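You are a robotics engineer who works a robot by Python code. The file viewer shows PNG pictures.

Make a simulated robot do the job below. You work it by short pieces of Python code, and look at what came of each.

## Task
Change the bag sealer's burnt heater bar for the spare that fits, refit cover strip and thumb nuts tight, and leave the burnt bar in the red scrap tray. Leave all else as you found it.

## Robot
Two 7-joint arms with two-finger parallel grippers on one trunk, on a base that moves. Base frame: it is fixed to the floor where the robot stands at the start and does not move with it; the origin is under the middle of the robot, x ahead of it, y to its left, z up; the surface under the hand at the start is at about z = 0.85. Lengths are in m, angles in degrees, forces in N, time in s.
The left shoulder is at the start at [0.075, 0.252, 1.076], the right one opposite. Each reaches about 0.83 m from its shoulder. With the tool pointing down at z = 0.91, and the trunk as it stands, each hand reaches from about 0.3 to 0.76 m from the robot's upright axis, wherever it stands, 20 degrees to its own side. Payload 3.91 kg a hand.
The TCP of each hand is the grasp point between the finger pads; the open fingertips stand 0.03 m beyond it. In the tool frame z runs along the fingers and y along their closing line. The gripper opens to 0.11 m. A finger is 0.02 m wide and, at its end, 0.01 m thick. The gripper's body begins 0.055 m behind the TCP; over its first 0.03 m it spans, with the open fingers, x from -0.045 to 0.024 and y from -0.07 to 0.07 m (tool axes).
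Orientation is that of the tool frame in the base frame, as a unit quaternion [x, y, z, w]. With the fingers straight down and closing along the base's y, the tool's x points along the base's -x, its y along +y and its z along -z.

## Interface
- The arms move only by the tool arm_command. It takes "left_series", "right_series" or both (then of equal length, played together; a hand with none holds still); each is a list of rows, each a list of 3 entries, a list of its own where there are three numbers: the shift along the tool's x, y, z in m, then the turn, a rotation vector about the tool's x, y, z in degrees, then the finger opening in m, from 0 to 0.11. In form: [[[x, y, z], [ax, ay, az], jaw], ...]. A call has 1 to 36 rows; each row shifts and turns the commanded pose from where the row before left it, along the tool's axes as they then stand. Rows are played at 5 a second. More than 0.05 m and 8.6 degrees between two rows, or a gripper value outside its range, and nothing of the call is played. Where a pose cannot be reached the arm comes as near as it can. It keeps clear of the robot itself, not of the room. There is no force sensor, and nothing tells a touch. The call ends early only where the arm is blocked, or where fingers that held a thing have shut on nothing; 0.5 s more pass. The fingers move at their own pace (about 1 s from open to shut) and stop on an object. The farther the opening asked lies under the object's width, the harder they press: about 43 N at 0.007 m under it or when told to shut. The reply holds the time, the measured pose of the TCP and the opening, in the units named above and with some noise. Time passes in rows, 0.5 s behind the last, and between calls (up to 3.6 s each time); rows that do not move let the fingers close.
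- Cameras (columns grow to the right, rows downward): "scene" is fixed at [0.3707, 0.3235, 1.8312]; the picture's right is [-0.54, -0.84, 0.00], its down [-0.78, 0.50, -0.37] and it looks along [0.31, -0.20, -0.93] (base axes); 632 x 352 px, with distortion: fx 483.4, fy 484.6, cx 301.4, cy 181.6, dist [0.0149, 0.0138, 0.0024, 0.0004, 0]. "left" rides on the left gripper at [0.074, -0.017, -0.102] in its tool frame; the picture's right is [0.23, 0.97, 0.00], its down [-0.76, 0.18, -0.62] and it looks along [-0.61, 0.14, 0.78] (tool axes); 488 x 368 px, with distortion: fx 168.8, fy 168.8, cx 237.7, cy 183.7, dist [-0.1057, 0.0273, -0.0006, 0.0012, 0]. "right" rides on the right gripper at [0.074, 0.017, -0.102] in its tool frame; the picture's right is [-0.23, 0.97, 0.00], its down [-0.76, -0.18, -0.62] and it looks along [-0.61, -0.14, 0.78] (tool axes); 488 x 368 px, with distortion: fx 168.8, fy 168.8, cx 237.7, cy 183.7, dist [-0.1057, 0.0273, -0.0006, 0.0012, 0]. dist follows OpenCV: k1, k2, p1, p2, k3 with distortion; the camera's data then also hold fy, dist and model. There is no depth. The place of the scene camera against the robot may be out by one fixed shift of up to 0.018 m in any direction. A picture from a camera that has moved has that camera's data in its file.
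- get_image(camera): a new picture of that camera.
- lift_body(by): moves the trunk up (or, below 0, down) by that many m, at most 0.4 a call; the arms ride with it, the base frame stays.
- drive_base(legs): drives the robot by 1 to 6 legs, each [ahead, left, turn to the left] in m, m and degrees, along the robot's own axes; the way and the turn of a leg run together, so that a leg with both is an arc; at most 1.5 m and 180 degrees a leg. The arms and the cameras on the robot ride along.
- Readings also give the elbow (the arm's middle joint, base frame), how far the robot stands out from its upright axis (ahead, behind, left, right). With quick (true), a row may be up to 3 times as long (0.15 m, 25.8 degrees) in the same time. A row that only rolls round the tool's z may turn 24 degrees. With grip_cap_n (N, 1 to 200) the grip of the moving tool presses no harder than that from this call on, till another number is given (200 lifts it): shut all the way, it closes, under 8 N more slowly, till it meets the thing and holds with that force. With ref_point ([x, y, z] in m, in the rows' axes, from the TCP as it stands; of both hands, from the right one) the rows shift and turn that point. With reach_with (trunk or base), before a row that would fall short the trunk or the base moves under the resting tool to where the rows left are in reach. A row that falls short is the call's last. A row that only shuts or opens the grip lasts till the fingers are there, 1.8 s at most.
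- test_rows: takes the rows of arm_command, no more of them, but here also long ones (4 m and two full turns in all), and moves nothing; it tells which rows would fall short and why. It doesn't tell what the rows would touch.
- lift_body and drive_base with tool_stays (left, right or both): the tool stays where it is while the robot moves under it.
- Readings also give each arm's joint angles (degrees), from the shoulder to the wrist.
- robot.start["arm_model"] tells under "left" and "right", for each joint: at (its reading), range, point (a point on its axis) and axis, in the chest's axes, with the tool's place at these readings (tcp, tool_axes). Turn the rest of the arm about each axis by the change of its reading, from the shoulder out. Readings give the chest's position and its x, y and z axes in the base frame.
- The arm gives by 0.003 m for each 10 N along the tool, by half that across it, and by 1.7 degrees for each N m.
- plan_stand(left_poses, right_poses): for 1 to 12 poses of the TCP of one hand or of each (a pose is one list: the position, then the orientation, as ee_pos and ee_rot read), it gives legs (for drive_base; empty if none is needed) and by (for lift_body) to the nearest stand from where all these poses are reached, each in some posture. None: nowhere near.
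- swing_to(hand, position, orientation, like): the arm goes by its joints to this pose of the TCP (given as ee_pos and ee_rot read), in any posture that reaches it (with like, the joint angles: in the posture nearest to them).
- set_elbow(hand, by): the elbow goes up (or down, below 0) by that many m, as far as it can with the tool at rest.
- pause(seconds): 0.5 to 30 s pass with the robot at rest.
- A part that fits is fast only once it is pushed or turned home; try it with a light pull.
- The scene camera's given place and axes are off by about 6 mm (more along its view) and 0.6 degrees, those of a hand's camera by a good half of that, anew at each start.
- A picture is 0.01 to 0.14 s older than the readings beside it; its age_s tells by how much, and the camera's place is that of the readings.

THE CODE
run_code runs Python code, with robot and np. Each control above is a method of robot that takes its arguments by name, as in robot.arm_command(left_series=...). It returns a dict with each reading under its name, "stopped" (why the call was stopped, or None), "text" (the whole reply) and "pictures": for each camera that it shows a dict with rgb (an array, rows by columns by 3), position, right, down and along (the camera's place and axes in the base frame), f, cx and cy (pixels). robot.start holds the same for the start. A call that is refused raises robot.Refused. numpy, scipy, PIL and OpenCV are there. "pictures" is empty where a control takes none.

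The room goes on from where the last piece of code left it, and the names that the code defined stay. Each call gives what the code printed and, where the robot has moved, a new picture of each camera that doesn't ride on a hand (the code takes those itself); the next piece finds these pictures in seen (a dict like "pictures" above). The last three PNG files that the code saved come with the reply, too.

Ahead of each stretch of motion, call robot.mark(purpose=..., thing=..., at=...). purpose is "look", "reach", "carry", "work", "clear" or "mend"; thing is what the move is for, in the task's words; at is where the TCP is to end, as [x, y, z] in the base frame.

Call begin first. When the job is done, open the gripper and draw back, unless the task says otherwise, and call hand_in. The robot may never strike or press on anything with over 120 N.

Request:
begin()

```text
The code runs in /workdir/runs/start0.
time: 0.0
left_ee_pos: [0.5164, 0.2083, 1.1676]
left_ee_rot: [-0.001, 1.0, 0.0, 0.0]
left_finger_gap: 0.1103
left_joint angles: [149.3, 33.8, -82.7, 81.3, -68.7, 115.2, -126.1]
left_elbow: [0.3323, 0.4092, 1.2152]
right_ee_pos: [0.3876, -0.19, 1.1035]
right_ee_rot: [0.0, 1.0, 0.001, 0.0]
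right_finger_gap: 0.11
right_joint angles: [134.9, 42.3, -64.3, 116.8, -63.1, 115.2, -97.0]
right_elbow: [0.3304, -0.457, 1.1481]
trunk travel left (down, up): [-0.339, 0.175]
robot x, y, heading: [0.0001, -0.0019, -0.0]
stands out: [0.568, 0.309, 0.485, 0.53]
chest position: [0.0576, -0.0012, 1.0862]
chest axes: [[0.8535, 0.0, -0.5211], [0.0, 1.0, 0.0], [0.5211, 0.0, 0.8535]]
at 0 s; pictures: scene
```

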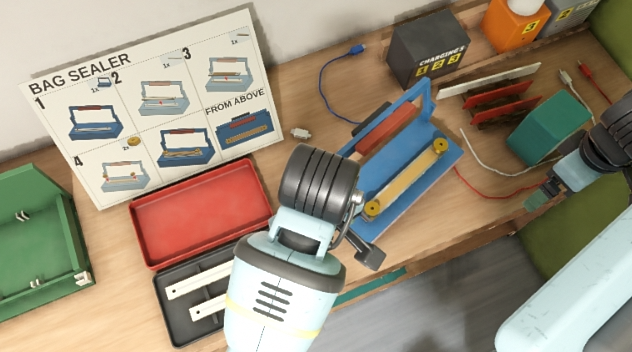

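```python
from PIL import Image
import cv2
print(robot.start.keys())
print(robot.start['arm_model'])
def save(p,name,s=2):
    im=Image.fromarray(p['rgb']); im=im.resize((im.width*s,im.height*s),Image.LANCZOS); im.save(name)
P={}
for c in ['scene','left','right']:
    r=robot.get_image(camera=c)
    p=r['pictures'][c]; P[c]=p
    print({k:v for k,v in p.items() if k!='rgb'})
    save(p,c+'.png',3)
```

```text
dict_keys(['stopped', 'text', 'time', 'left_ee_pos', 'left_ee_rot', 'left_finger_gap', 'left_joint angles', 'left_elbow', 'right_ee_pos', 'right_ee_rot', 'right_finger_gap', 'right_joint angles', 'right_elbow', 'trunk travel left (down, up)', 'robot x, y, heading', 'stands out', 'chest position', 'chest axes', 'pictures', 'arm_model'])
{'left': {'at': [149.34, 33.78, -82.69, 81.29, -68.69, 115.16, -126.09], 'range': [[-66.0, 170.0], [-23.0, 147.0], [-147.0, 147.0], [2.0, 144.0], [-164.0, 164.0], [-115.0, 115.0], [-172.0, 172.0]], 'point': [[0.02, 0.182, 0.0], [0.02, 0.252, 0.0], [0.0623, 0.3075, 0.0714], [0.1662, 0.4123, 0.2541], [0.201, 0.3607, 0.3359], [0.2499, 0.2081, 0.4699], [0.2785, 0.2081, 0.4229]], 'axis': [[0.0, -1.0, 0.0], [-0.8602, 0.0, 0.51], [-0.4239, -0.5561, -0.7149], [0.8893, -0.1058, -0.4449], [-0.2339, 0.7307, -0.6414], [0.6892, 0.5899, 0.4207], [-0.5212, 0.0003, 0.8534]], 'slides': [False, False, False, False, False, False, False], 'tcp': [0.3489, 0.208, 0.3077], 'tool_axes': [[-0.8534, -0.0011, -0.5212], [-0.0007, 1.0, -0.0008], [0.5212, -0.0003, -0.8534]]}, 'right': {'at': [134.92, 42.29, -64.25, 116.84, -63.15, 115.16, -97.01], 'range': [[-66.0, 170.0], [-23.0, 147.0], [-147.0, 147.0], [2.0, 144.0], [-164.0, 164.0], [-115.0, 115.0], [-172.0, 172.0]], 'point': [[0.02, -0.182, 0.0], [0.02, -0.252, 0.0], [0.0723, -0.3192, 0.0521], [0.198, -0.4559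, 0.1959], [0.2012, -0.3766, 0.2612], [0.1746, -0.189, 0.349], [0.2033, -0.189, 0.3021]], 'axis': [[0.0, -1.0, 0.0], [0.7061, 0.0, -0.7081], [0.5238, -0.6729, 0.5223], [-0.843, -0.3214, 0.4314], [-0.1273, 0.8983, 0.4205], [-0.8471, 0.1221, -0.5172], [0.5211, 0.0, -0.8535]], 'slides': [False, False, False, False, False, False, False], 'tcp': [0.2736, -0.189, 0.1868], 'tool_axes': [[-0.8535, 0.0, -0.5211], [0.0, 1.0, 0.0], [0.5211, 0.0, -0.8535]]}}
{'position': array([0.3707, 0.3235, 1.8312]), 'right': array([-0.5411, -0.8409,  0.    ]), 'down': array([-0.7803,  0.5021, -0.3728]), 'along': array([ 0.3135, -0.2018, -0.9279]), 'f': 483.4, 'cx': 301.4, 'cy': 181.6, 'fy': 484.6, 'dist': array([0.0149, 0.0138, 0.0024, 0.0004, 0.    ]), 'model': 'radial', 'age_s': 0.083}
{'position': array([0.4428, 0.1914, 1.2682]), 'right': array([-2.272e-01,  9.738e-01, -8.000e-04]), 'down': array([0.761 , 0.1781, 0.6237]), 'along': array([ 0.6075,  0.1412, -0.7816]), 'f': 168.8, 'cx': 237.7, 'cy': 183.7, 'fy': 168.8, 'dist': array([-0.1057,  0.0273, -0.0006,  0.0012,  0.    ]), 'model': 'radial', 'age_s': 0.019}
{'position': array([ 0.3145, -0.1712,  1.2041]), 'right': array([ 0.2268,  0.9739, -0.    ]), 'down': array([ 0.7625, -0.1774,  0.6222]), 'along': array([ 0.606 , -0.1411, -0.7828]), 'f': 168.8, 'cx': 237.7, 'cy': 183.7, 'fy': 168.8, 'dist': array([-0.1057,  0.0273, -0.0006,  0.0012,  0.    ]), 'model': 'radial', 'age_s': 0.02}
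at 0 s; pictures: scene.png, left.png, right.png
```

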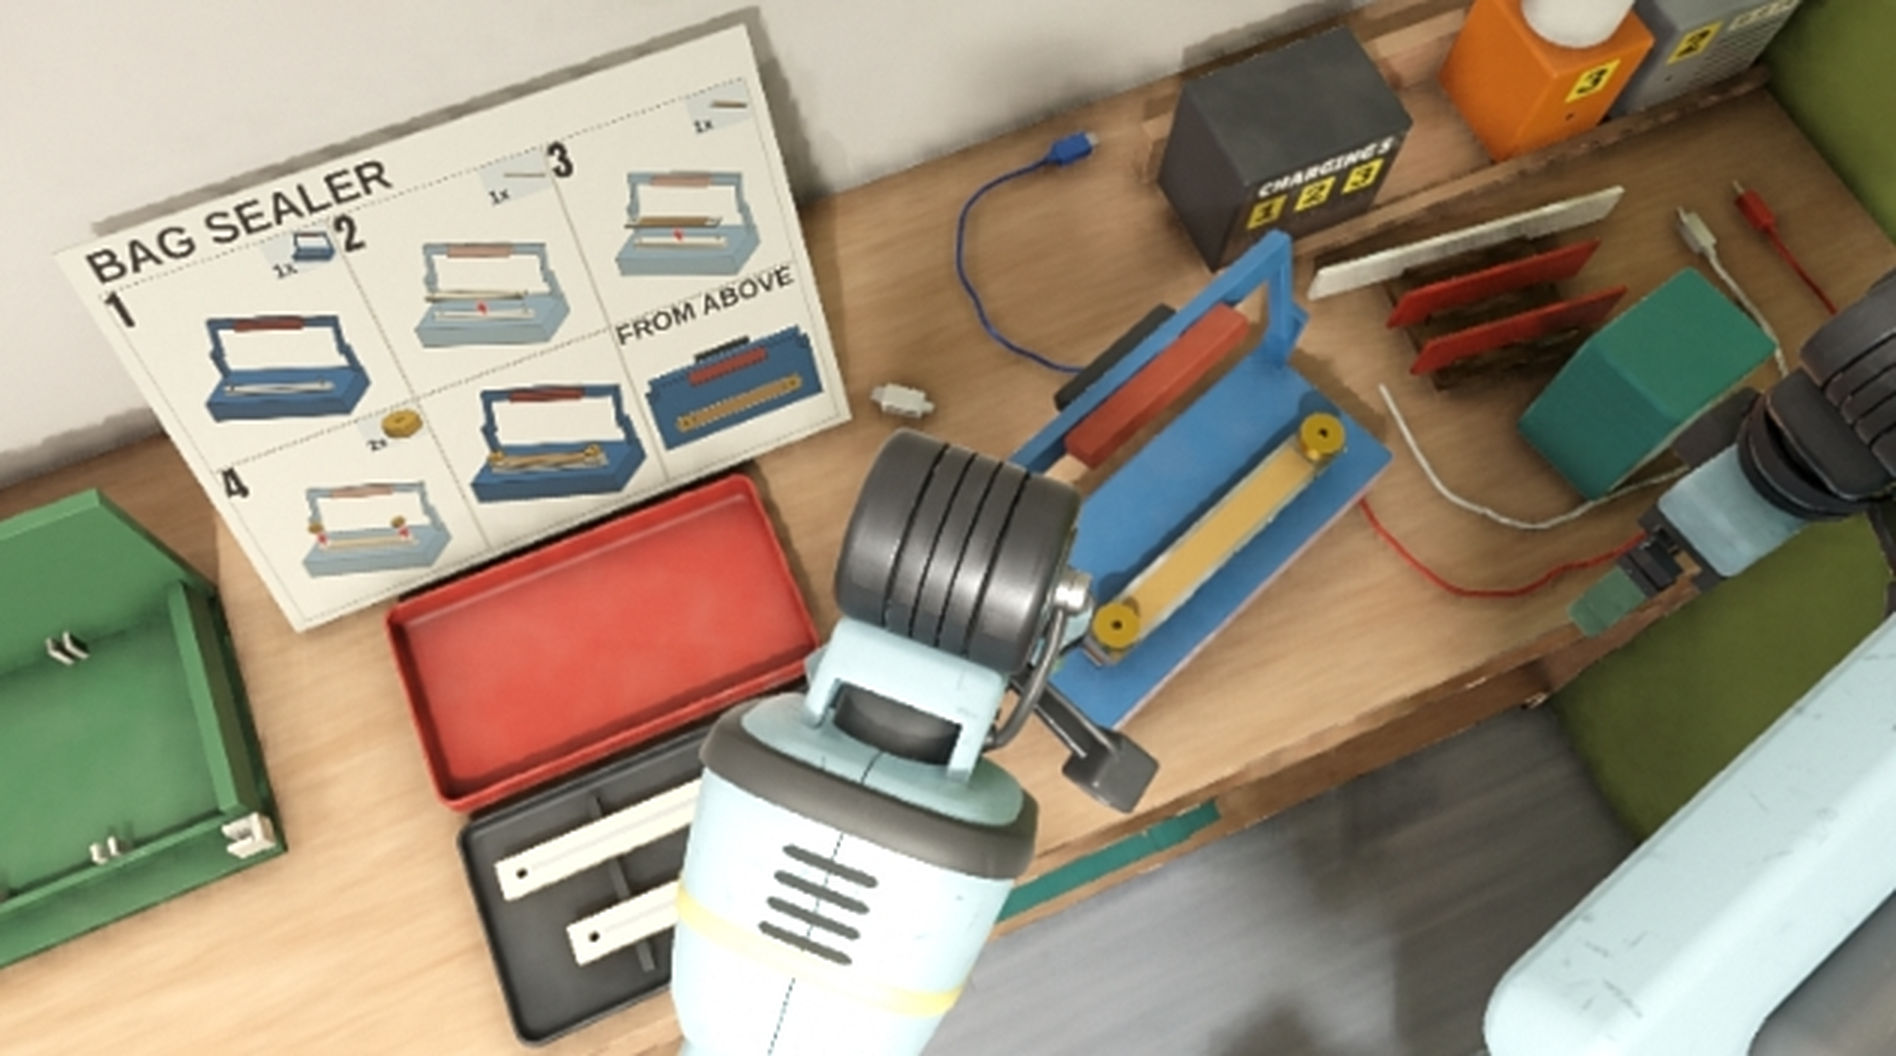

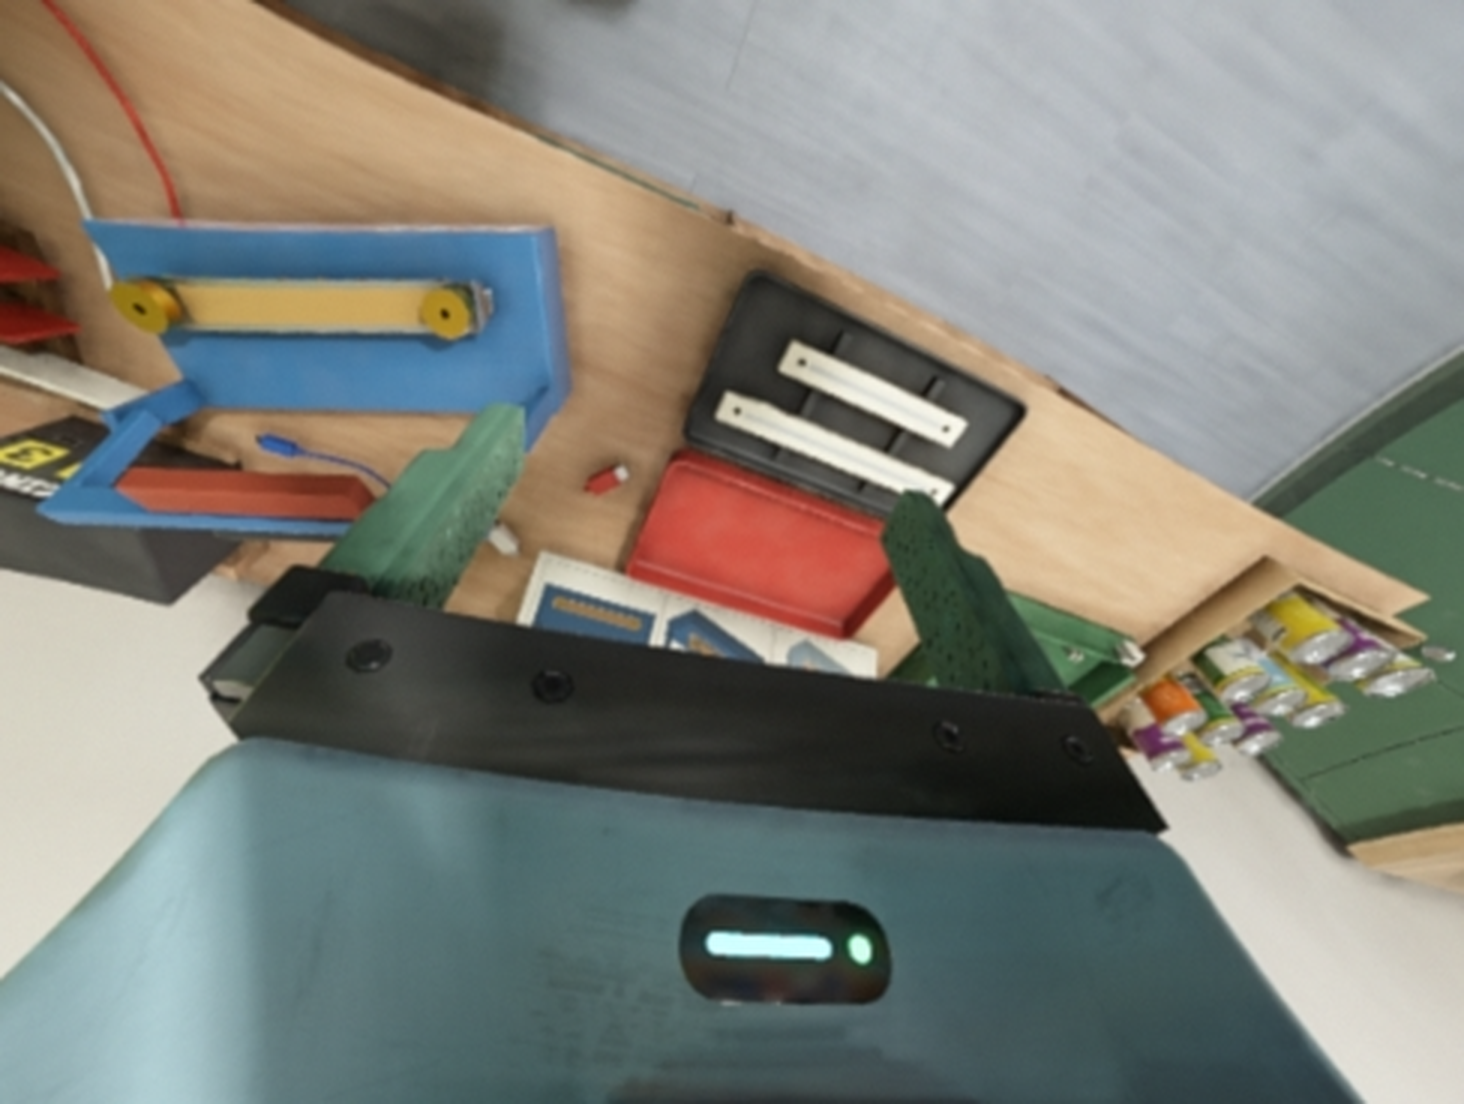

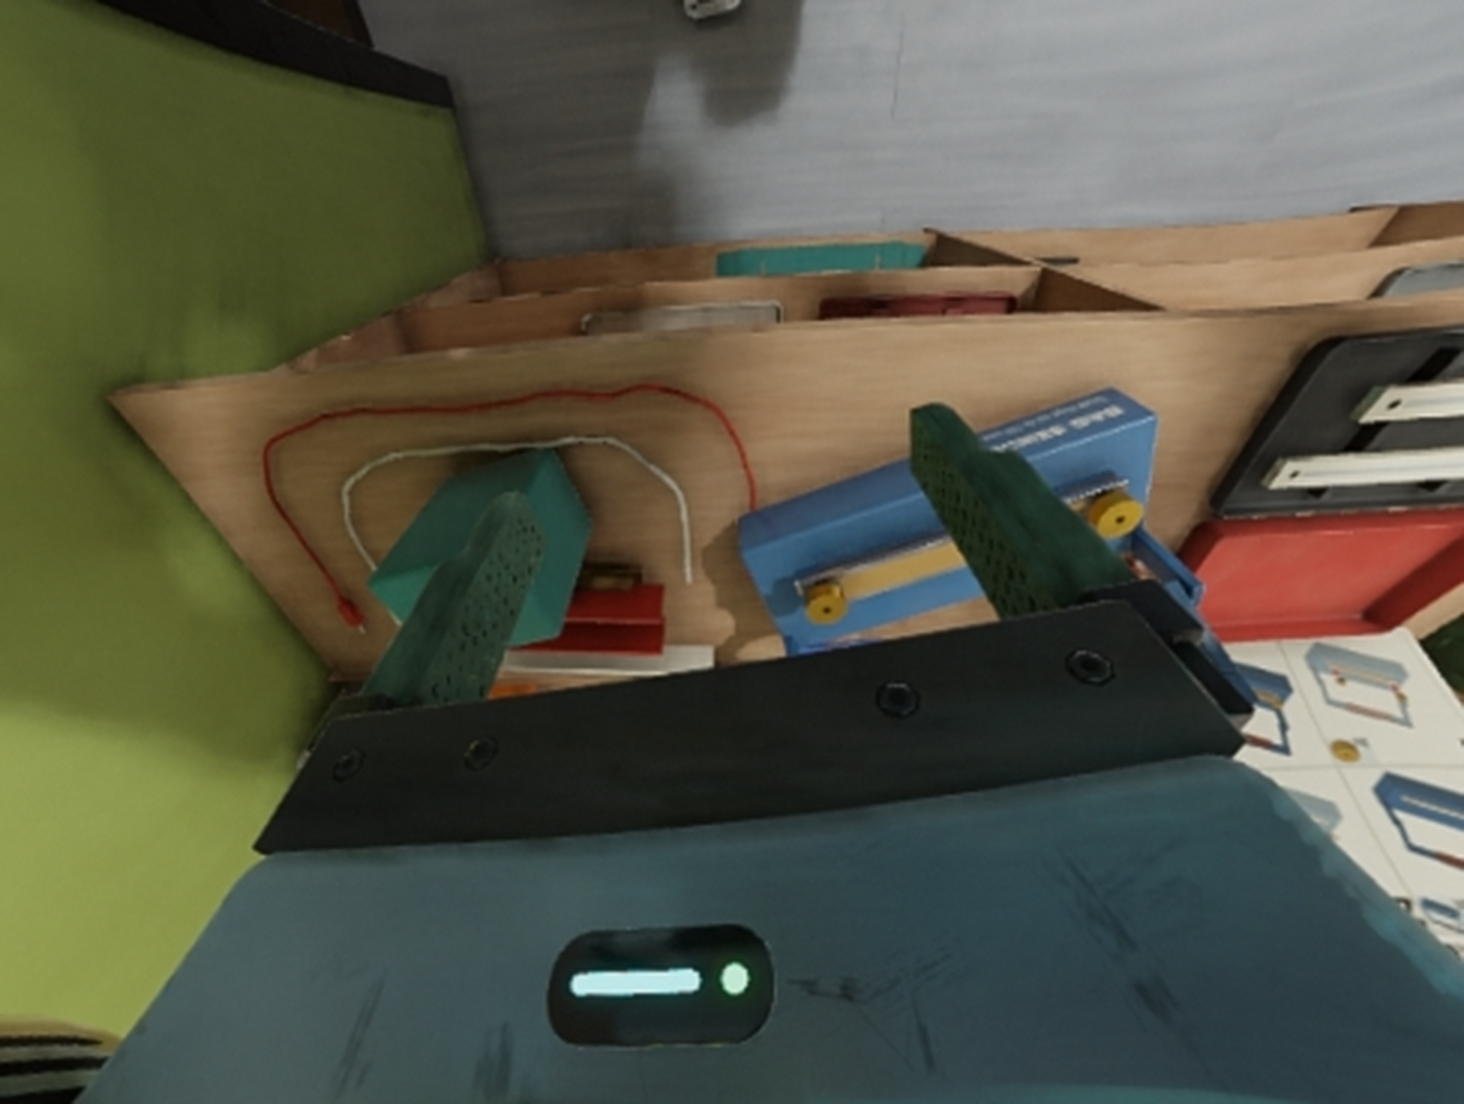

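```python
def crop(p,box,name,s=8,grid=False):
    im=Image.fromarray(p['rgb']).crop(box); im=im.resize((im.width*s,im.height*s),Image.BICUBIC)
    if grid:
        from PIL import ImageDraw
        d=ImageDraw.Draw(im)
        for x in range((box[0]//10+1)*10,box[2],10):
            X=(x-box[0]+0.5)*s; d.line([(X,0),(X,8)],fill=(255,0,255)); d.text((X+2,8),str(x),fill=(255,0,255))
        for y in range((box[1]//10+1)*10,box[3],10):
            Y=(y-box[1]+0.5)*s; d.line([(0,Y),(8,Y)],fill=(255,0,255)); d.text((10,Y-4),str(y),fill=(255,0,255))
    im.save(name)
def avg(c,n=8):
    ps=[robot.get_image(camera=c)['pictures'][c] for i in range(n)]
    p=dict(ps[-1]); p['rgb']=np.mean([q['rgb'].astype(float) for q in ps],0).round().astype(np.uint8)
    for k in ['position','right','down','along']: p[k]=np.mean([q[k] for q in ps],0)
    return p
P={c:avg(c) for c in ['scene','left','right']}
crop(P['scene'],(15,0,295,215),'a.png',6)
crop(P['scene'],(330,70,480,250),'b.png',8,True)
crop(P['right'],(235,115,410,230),'c.png',9,True)
```

```text
at 0 s; pictures: a.png, b.png, c.png
```

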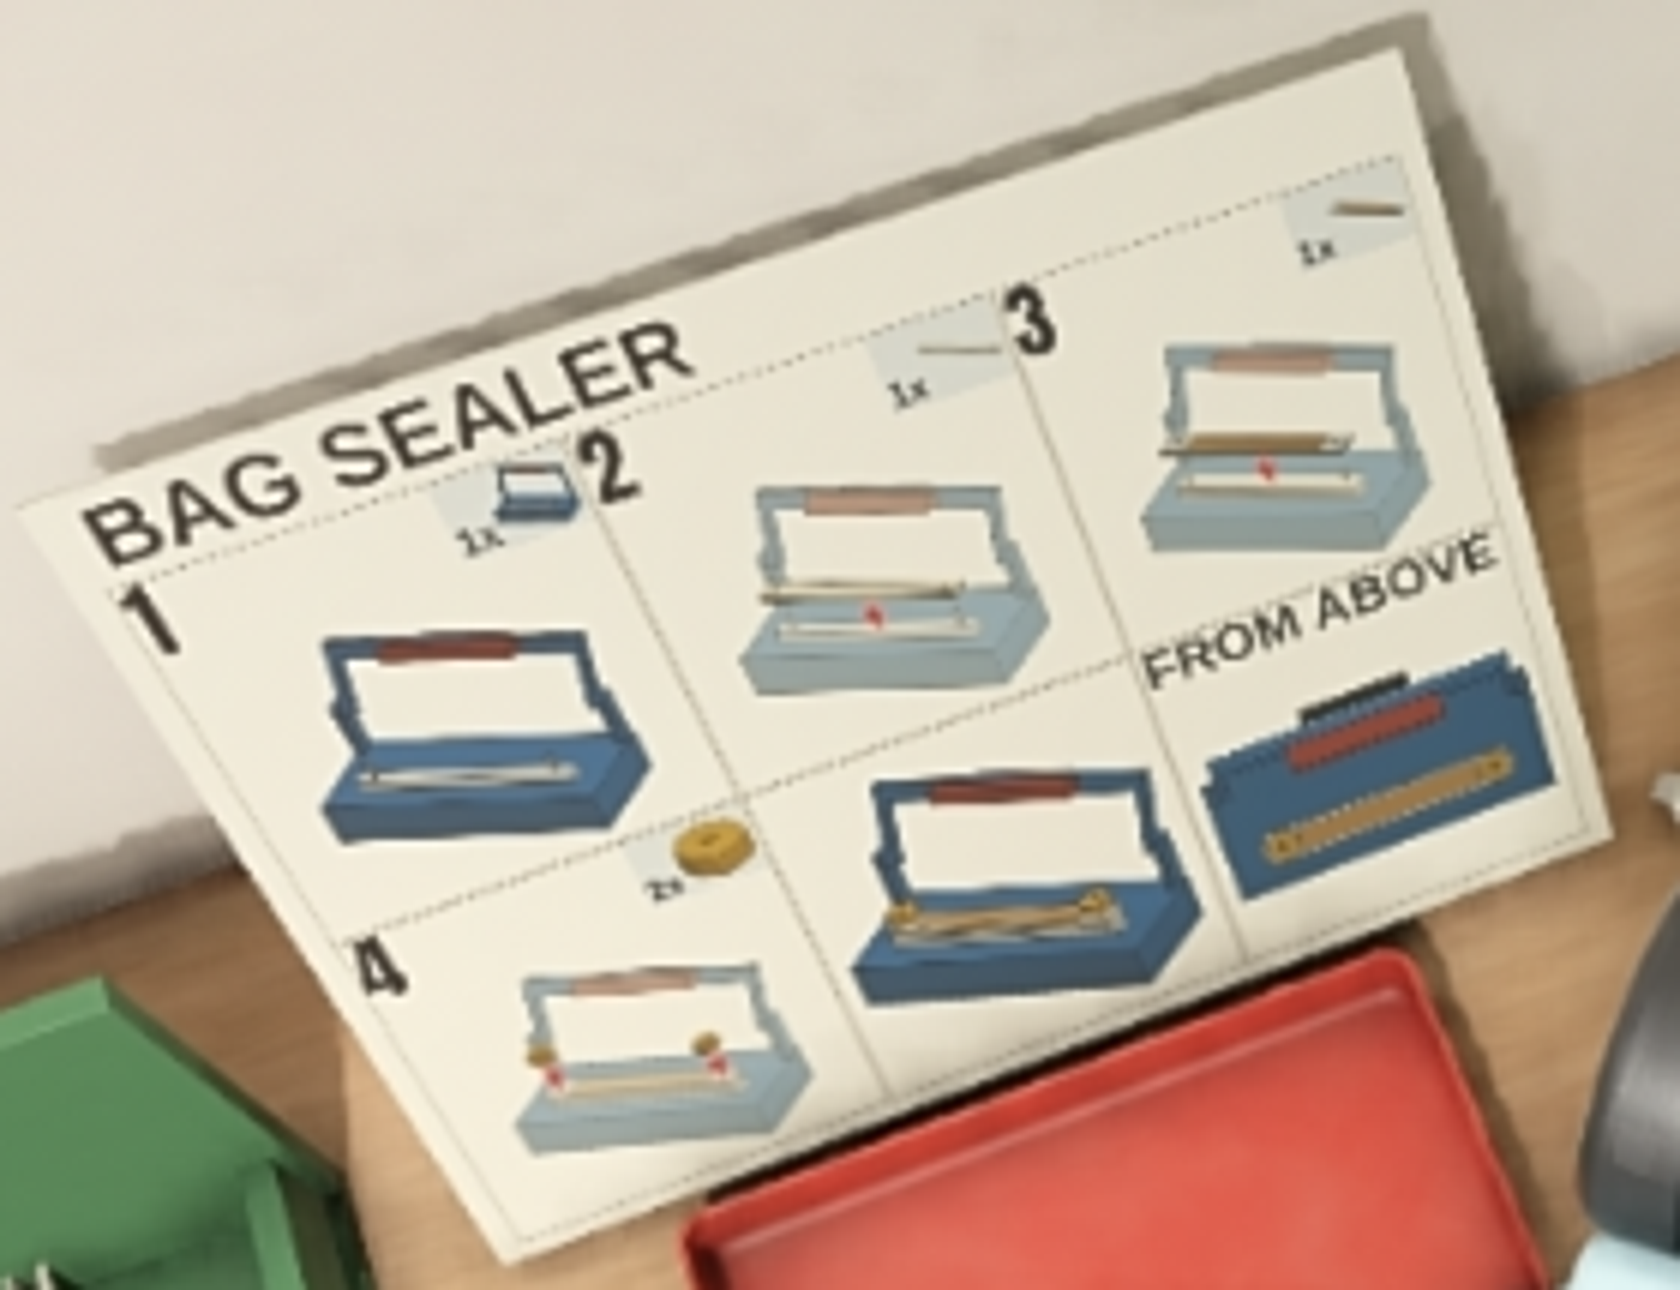

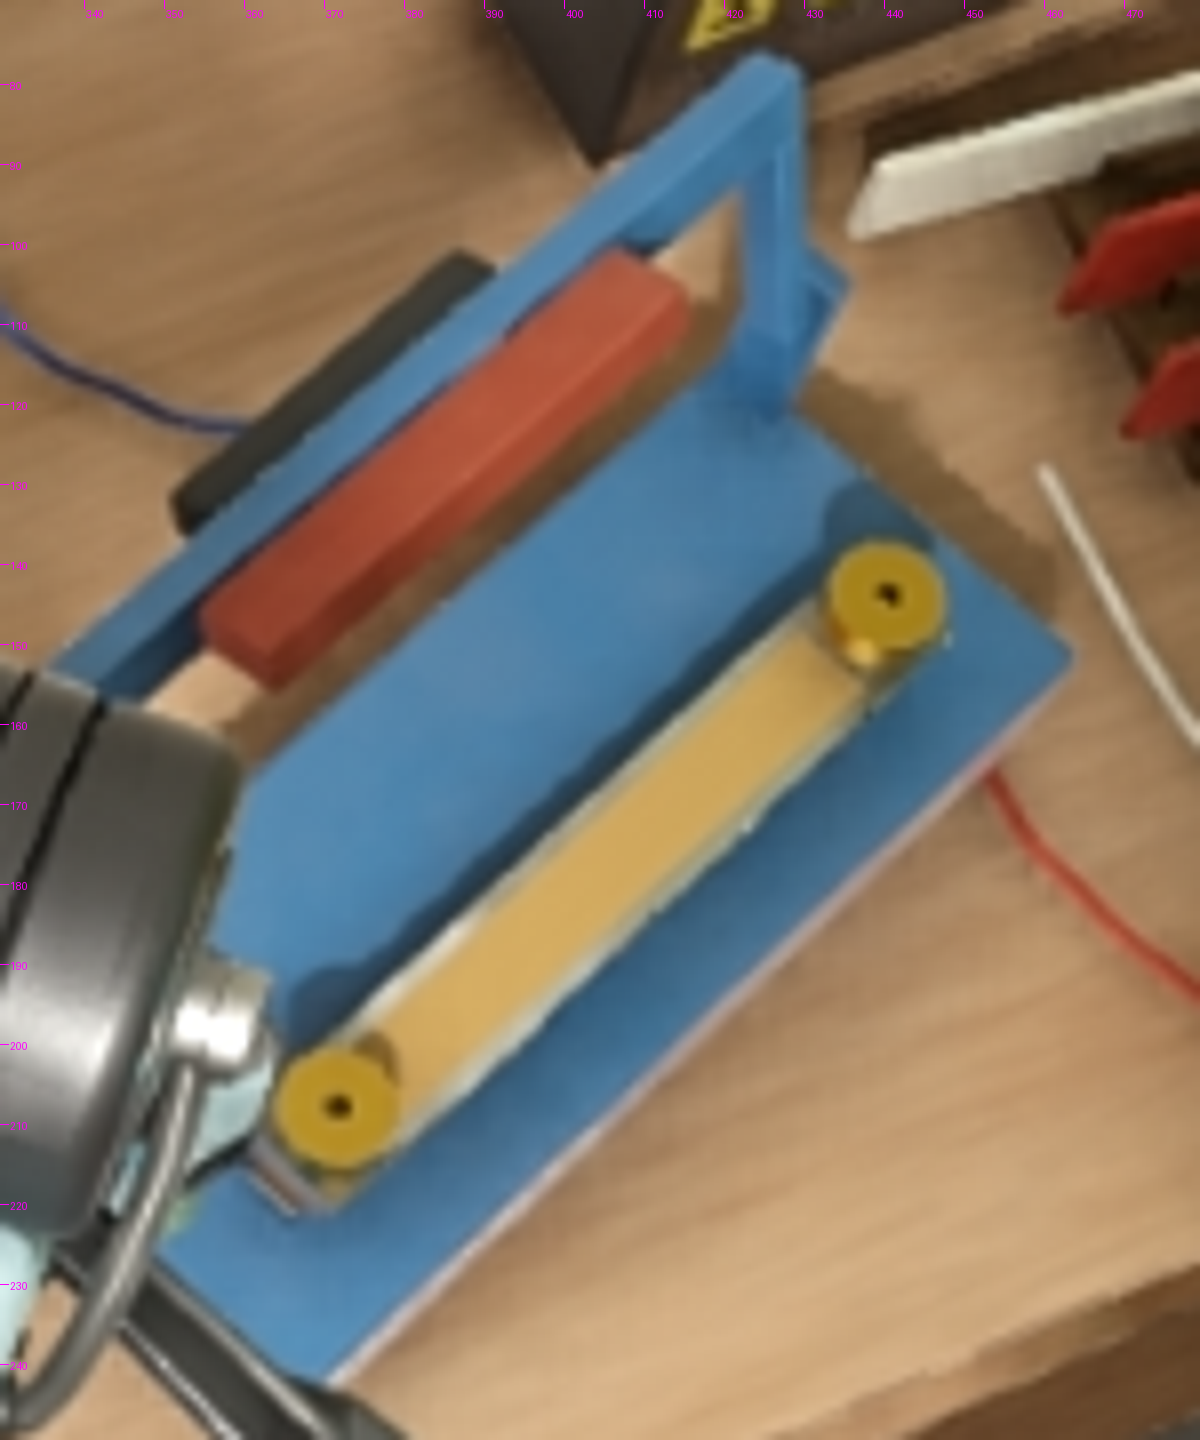

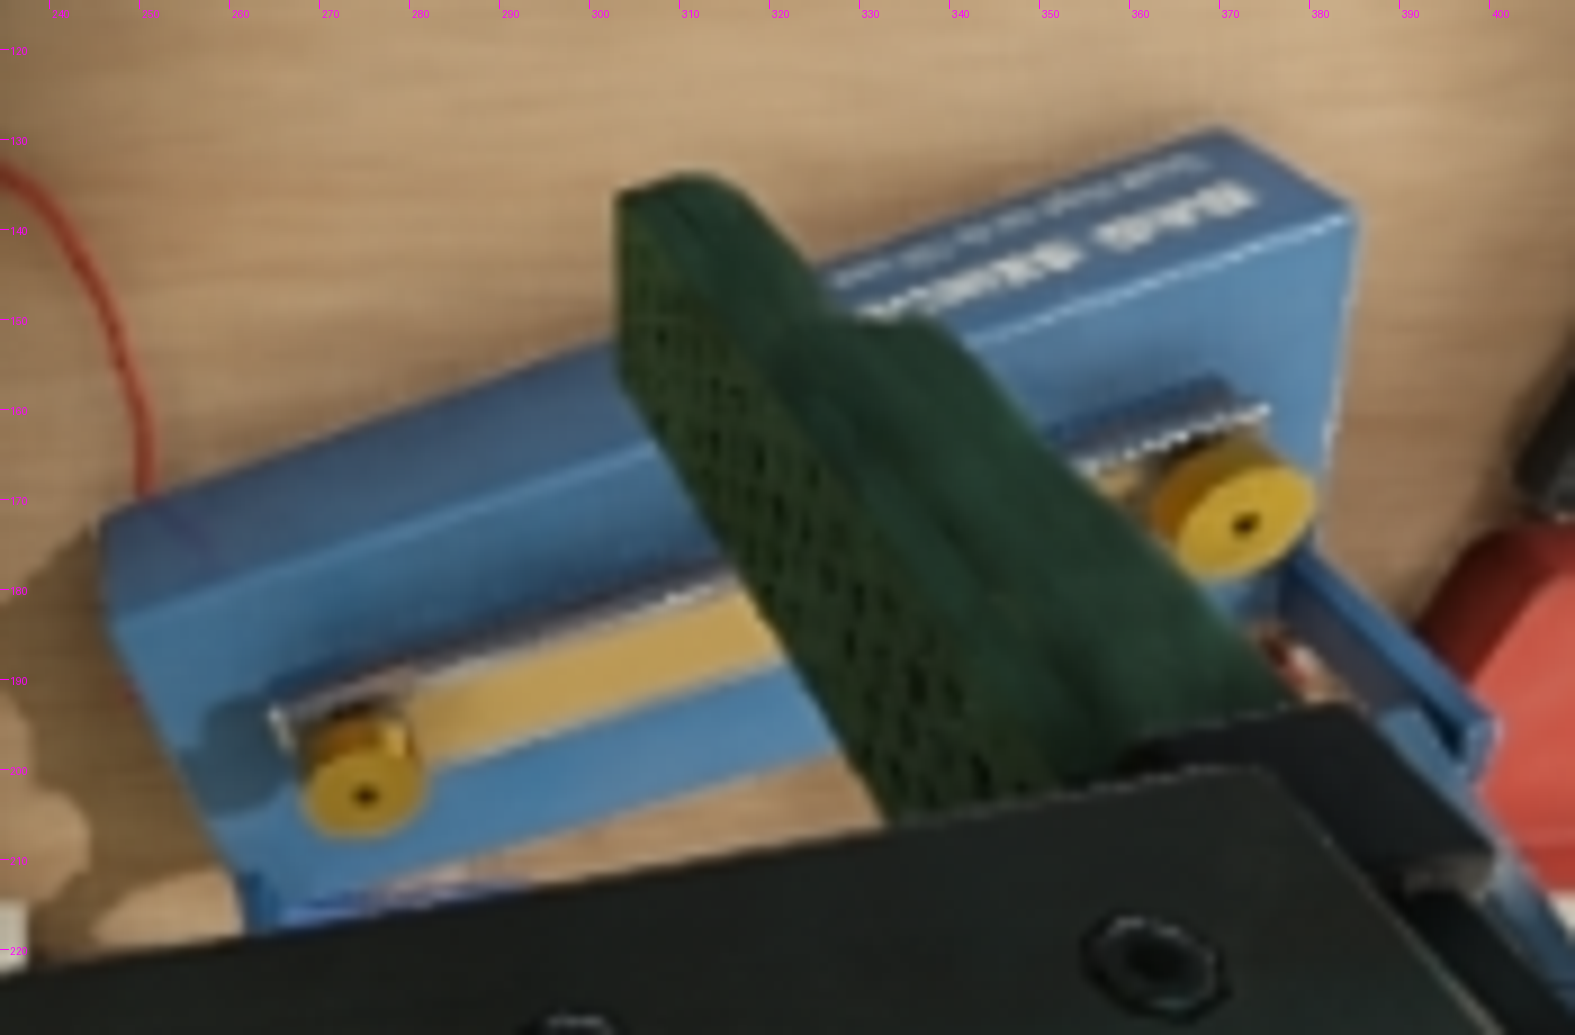

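```python
crop(P['left'],(10,60,200,190),'a.png',8,True)
crop(P['left'],(190,80,350,220),'b.png',9,True)
crop(P['scene'],(120,150,290,352),'c.png',7,True)
```

```text
at 0 s; pictures: a.png, b.png, c.png
```

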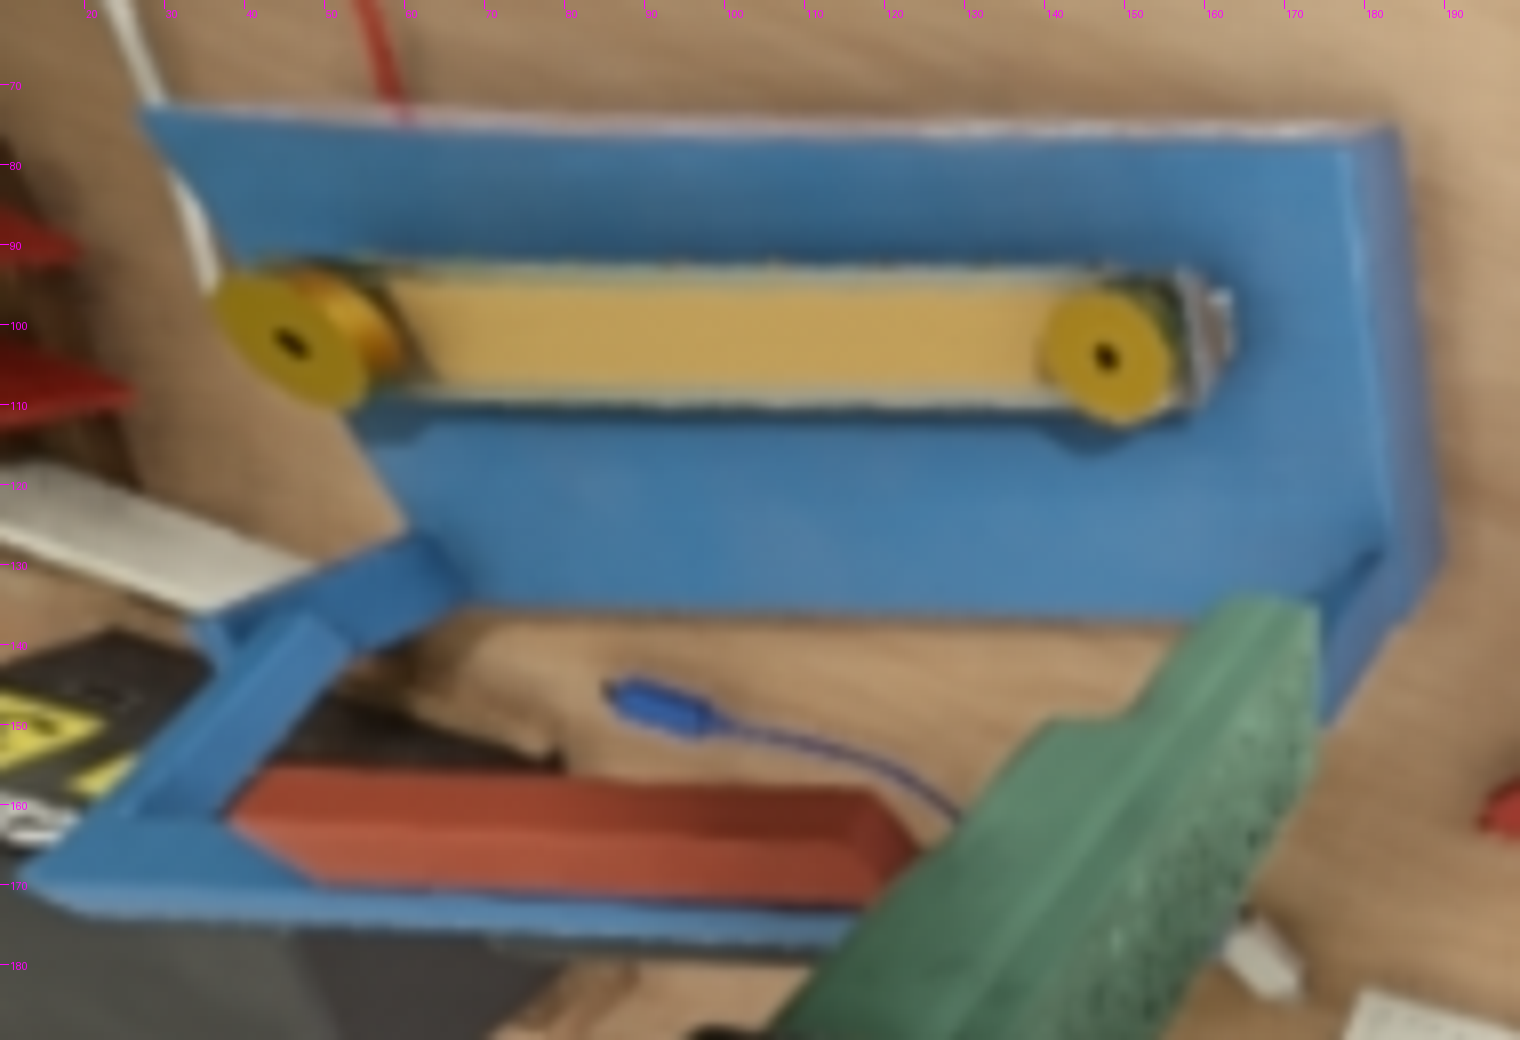

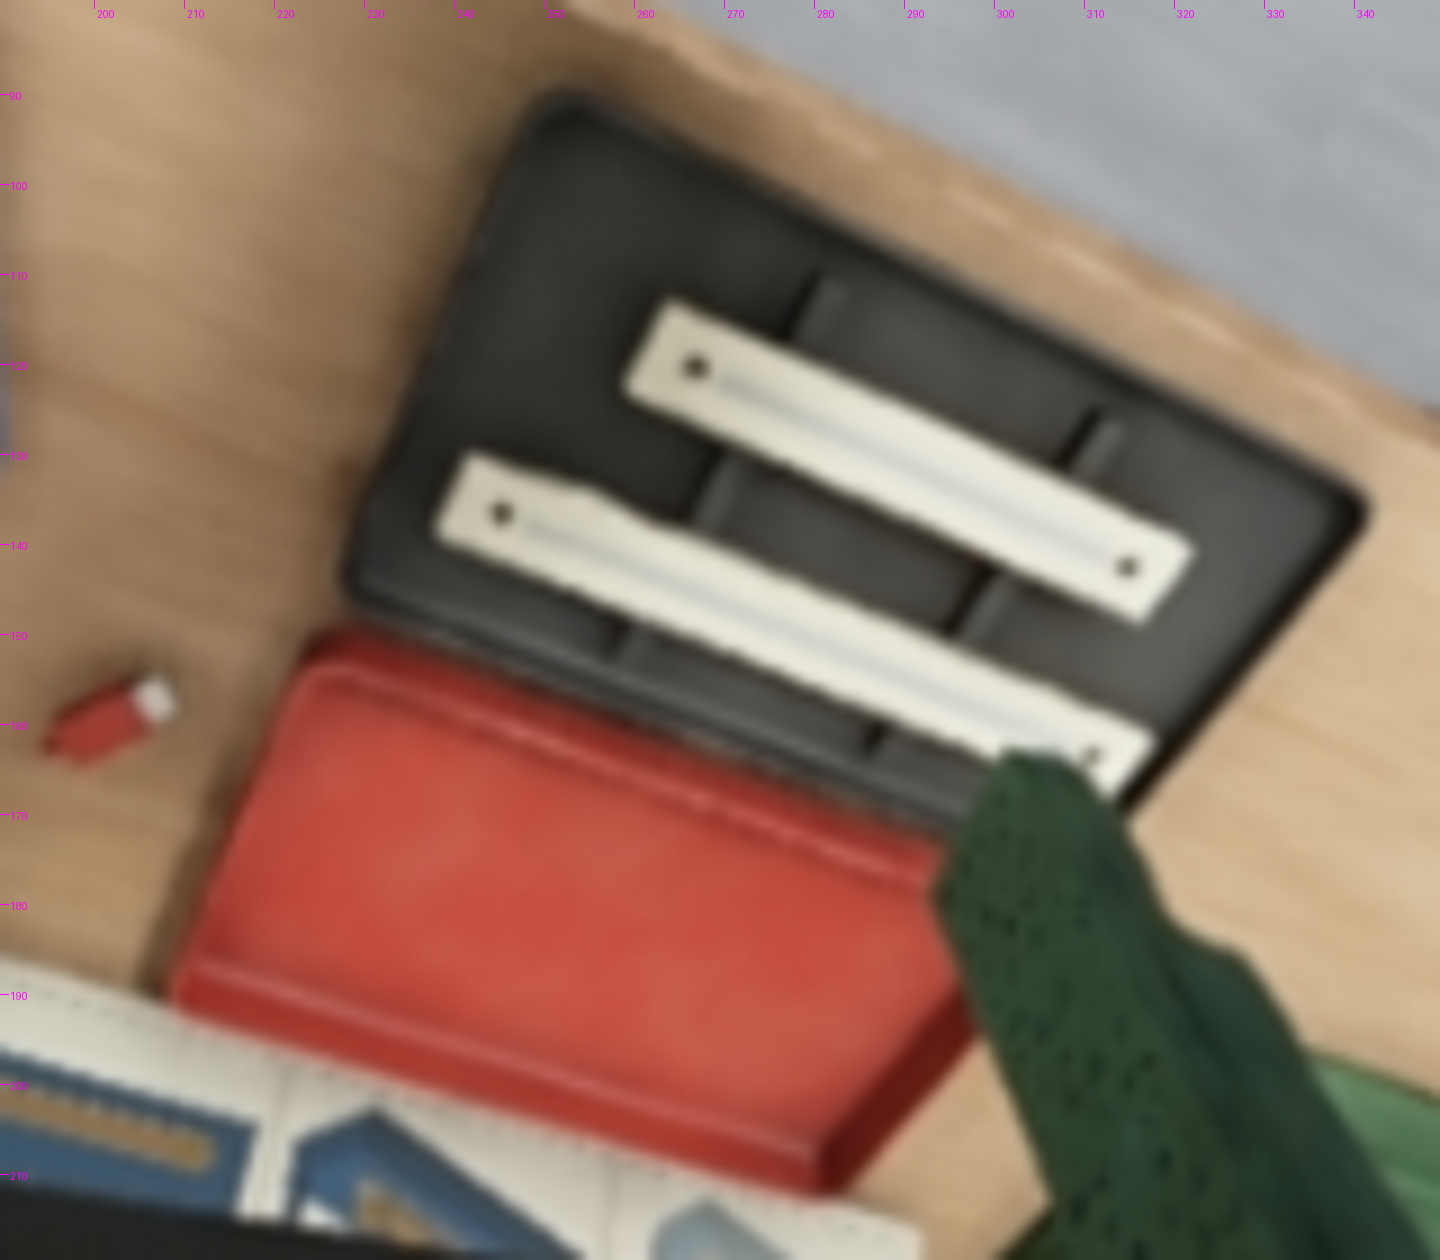

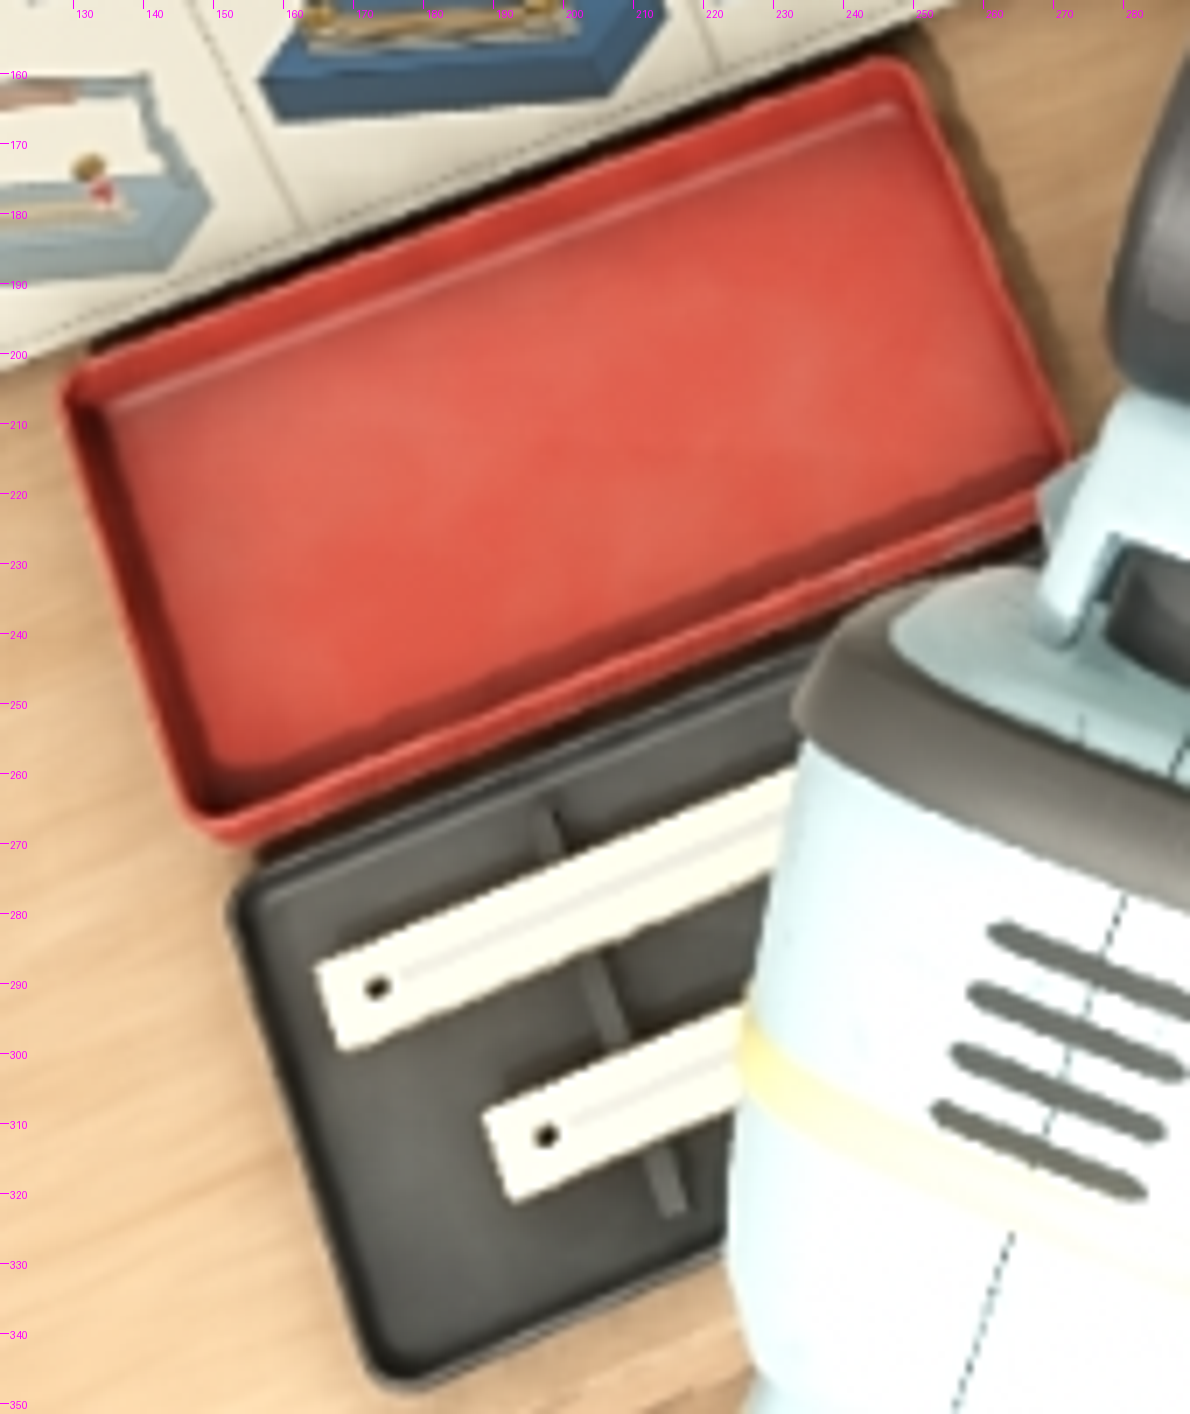

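```python
from scipy.spatial.transform import Rotation as Rot
from scipy.optimize import least_squares
np.set_printoptions(precision=4,suppress=True,linewidth=150)
def Kof(p): return np.array([[p['f'],0,p['cx']],[0,p.get('fy',p['f']),p['cy']],[0,0,1.]])
def Rof(p):
    M=np.array([p['right'],p['down'],p['along']]).T
    u,s,vt=np.linalg.svd(M); return u@vt
def ray(p,uv):
    x=cv2.undistortPointsIter(np.array([[uv]],float),Kof(p),np.array(p['dist'],float),None,None,(cv2.TERM_CRITERIA_COUNT|cv2.TERM_CRITERIA_EPS,100,1e-10))[0,0]
    d=Rof(p)@np.array([x[0],x[1],1]); return np.array(p['position']),d/np.linalg.norm(d)
def proj(p,X):
    X=np.atleast_2d(np.array(X,float)); Xc=(X-p['position'])@Rof(p)
    return cv2.projectPoints(Xc,np.zeros(3),np.zeros(3),Kof(p),np.array(p['dist'],float))[0][:,0]
def onz(p,uv,z):
    o,d=ray(p,uv); return o+d*(z-o[2])/d[2]
def tri(obs):
    A=np.zeros((3,3));b=np.zeros(3)
    for p,uv in obs:
        o,d=ray(p,uv);M=np.eye(3)-np.outer(d,d);A+=M;b+=M@o
    X=np.linalg.solve(A,b)
    return X,[ (proj(p,X)[0]-uv).round(1) for p,uv in obs]
def c2(box,s,X,Y): return np.array([box[0]+X/s-0.5,box[1]+Y/s-0.5])
S,L,R=P['scene'],P['left'],P['right']
s_=lambda X,Y:(S,c2((330,70),8,X,Y)); r_=lambda X,Y:(R,c2((235,115),9,X,Y)); l_=lambda X,Y:(L,c2((10,60),8,X,Y))
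l2=lambda X,Y:(L,c2((190,80),9,X,Y)); s2=lambda X,Y:(S,c2((120,150),7,X,Y)); r3=lambda X,Y:(R,c2((0,0),3,X,Y))
F={'nutR':[s_(888,594),r_(366,795),l_(292,344)],'nutL':[s_(339,1106),r_(1245,524),l_(1106,357)],
'baseFR':[s_(1074,654),r_(110,628),l_(140,112)],'baseFL':[r_(1355,212),l_(1343,143)],
'longR':[l2(502,513),r3(1296,474)],'shortR':[l2(696,367),r3(1396,404)],'longL':[l2(1091,755),s2(377,988)],'shortL':[l2(1128,567),s2(546,1136)],
'armtop':[s_(800,70),l_(25,882)]}
for k,o in F.items():
    print(k,*tri(o))
    if len(o)==3: print('   hands',*tri(o[1:]))
for z in [0.85]:
    print(onz(*r_(100,525),z),onz(*r_(1220,127),z))
```

```text
nutR [ 0.5846 -0.1514  0.9467] [array([0.5, 0.7]), array([-0.2,  0.4]), array([0.8, 0.6])]
   hands [ 0.583  -0.1511  0.9475] [array([-0. ,  0.2]), array([ 0.1, -0.1])]
nutL [0.5485 0.0464 0.9471] [array([0.5, 0.8]), array([-0.4,  0.7]), array([0.4, 0.4])]
   hands [0.5472 0.0463 0.9476] [array([-0.1,  0.3]), array([ 0.2, -0.3])]
baseFR [ 0.5552 -0.206   0.902 ] [array([0.6, 0.5]), array([-0. ,  0.2]), array([0.9, 1. ])]
   hands [ 0.5537 -0.2057  0.903 ] [array([ 0. , -0.1]), array([-0.1,  0.1])]
baseFL [0.5001 0.0863 0.9043] [array([ 0. , -0.1]), array([-0. ,  0.1])]
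longR [0.5997 0.2474 0.8733] [array([ 0.2, -0.3]), array([-0.2,  0.4])]
shortR [0.5492 0.286  0.8736] [array([ 0.2, -0.3]), array([-0.3,  0.3])]
longL [0.6398 0.4512 0.8615] [array([-0.2,  0.2]), array([0.1, 0.5])]
shortL [0.5776 0.4299 0.8635] [array([-0.2,  0.3]), array([0.1, 0.5])]
armtop [ 0.6854 -0.1742  1.0372] [array([0.3, 0.1]), array([0.4, 0.3])]
[ 0.5587 -0.2074  0.85  ] [0.5022 0.09   0.85  ]
at 0 s; pictures: none, as the robot has not moved
```

```python
for z in [0.86,0.868,0.874]:
    a=onz(*l2(502,513),z);b=onz(*l2(1091,755),z);c=onz(*l2(696,367),z);d=onz(*l2(1128,567),z)
    print(z,a,b,np.linalg.norm(a-b),c,d,np.linalg.norm(c-d))
from PIL import ImageDraw
def ortho(p,z,xr,yr,res=0.0007,name=None,step=0.05,frame=None):
    xs=np.arange(xr[1],xr[0],-res); ys=np.arange(yr[1],yr[0],-res)
    Y,X=np.meshgrid(ys,xs)
    pts=np.stack([X,Y,np.full_like(X,z)],-1).reshape(-1,3)
    if frame is not None: pts=pts@frame[1].T+frame[0]
    Xc=(pts-p['position'])@Rof(p)
    x=Xc[:,0]/Xc[:,2];y=Xc[:,1]/Xc[:,2];r2=x*x+y*y;k=p['dist']
    g=1+k[0]*r2+k[1]*r2*r2
    u=(x*g+2*k[2]*x*y+k[3]*(r2+2*x*x))*p['f']+p['cx']; v=(y*g+k[2]*(r2+2*y*y)+2*k[3]*x*y)*p['fy']+p['cy']
    u[Xc[:,2]<=0]=-10
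    im=cv2.remap(p['rgb'],u.reshape(X.shape).astype(np.float32),v.reshape(X.shape).astype(np.float32),cv2.INTER_CUBIC)
    if name is None: return im
    I=Image.fromarray(im);d=ImageDraw.Draw(I,'RGBA')
    for x in np.arange(np.ceil(xr[0]/step)*step,xr[1],step):
        r=(xr[1]-x)/res; d.line([(0,r),(I.width,r)],fill=(255,255,255,70)); d.text((2,r),'%.3f'%x,fill=(255,0,255))
    for y in np.arange(np.ceil(yr[0]/step)*step,yr[1],step):
        c=(yr[1]-y)/res; d.line([(c,0),(c,I.height)],fill=(255,255,255,70)); d.text((c+2,2),'%.3f'%y,fill=(255,0,255))
    I.save(name)
ortho(S,0.85,(0.3,1.0),(-0.5,0.7),name='a.png')
ortho(L,0.85,(0.3,1.0),(-0.5,0.7),name='b.png')
ortho(R,0.85,(0.3,1.0),(-0.5,0.7),name='c.png')
```

```text
0.86 [0.606  0.2489 0.86  ] [0.6397 0.4524 0.86  ] 0.20620685043527945 [0.5536 0.289  0.86  ] [0.5778 0.4321 0.86  ] 0.14513399649921074
0.868 [0.6028 0.2478 0.868 ] [0.6358 0.4473 0.868 ] 0.20216555988289778 [0.5514 0.2871 0.868 ] [0.5752 0.4274 0.868 ] 0.14228962616115662
0.874 [0.6004 0.247  0.874 ] [0.6329 0.4434 0.874 ] 0.19913459196861144 [0.5498 0.2856 0.874 ] [0.5732 0.4238 0.874 ] 0.14015634840761604
at 0 s; pictures: a.png, b.png, c.png
```

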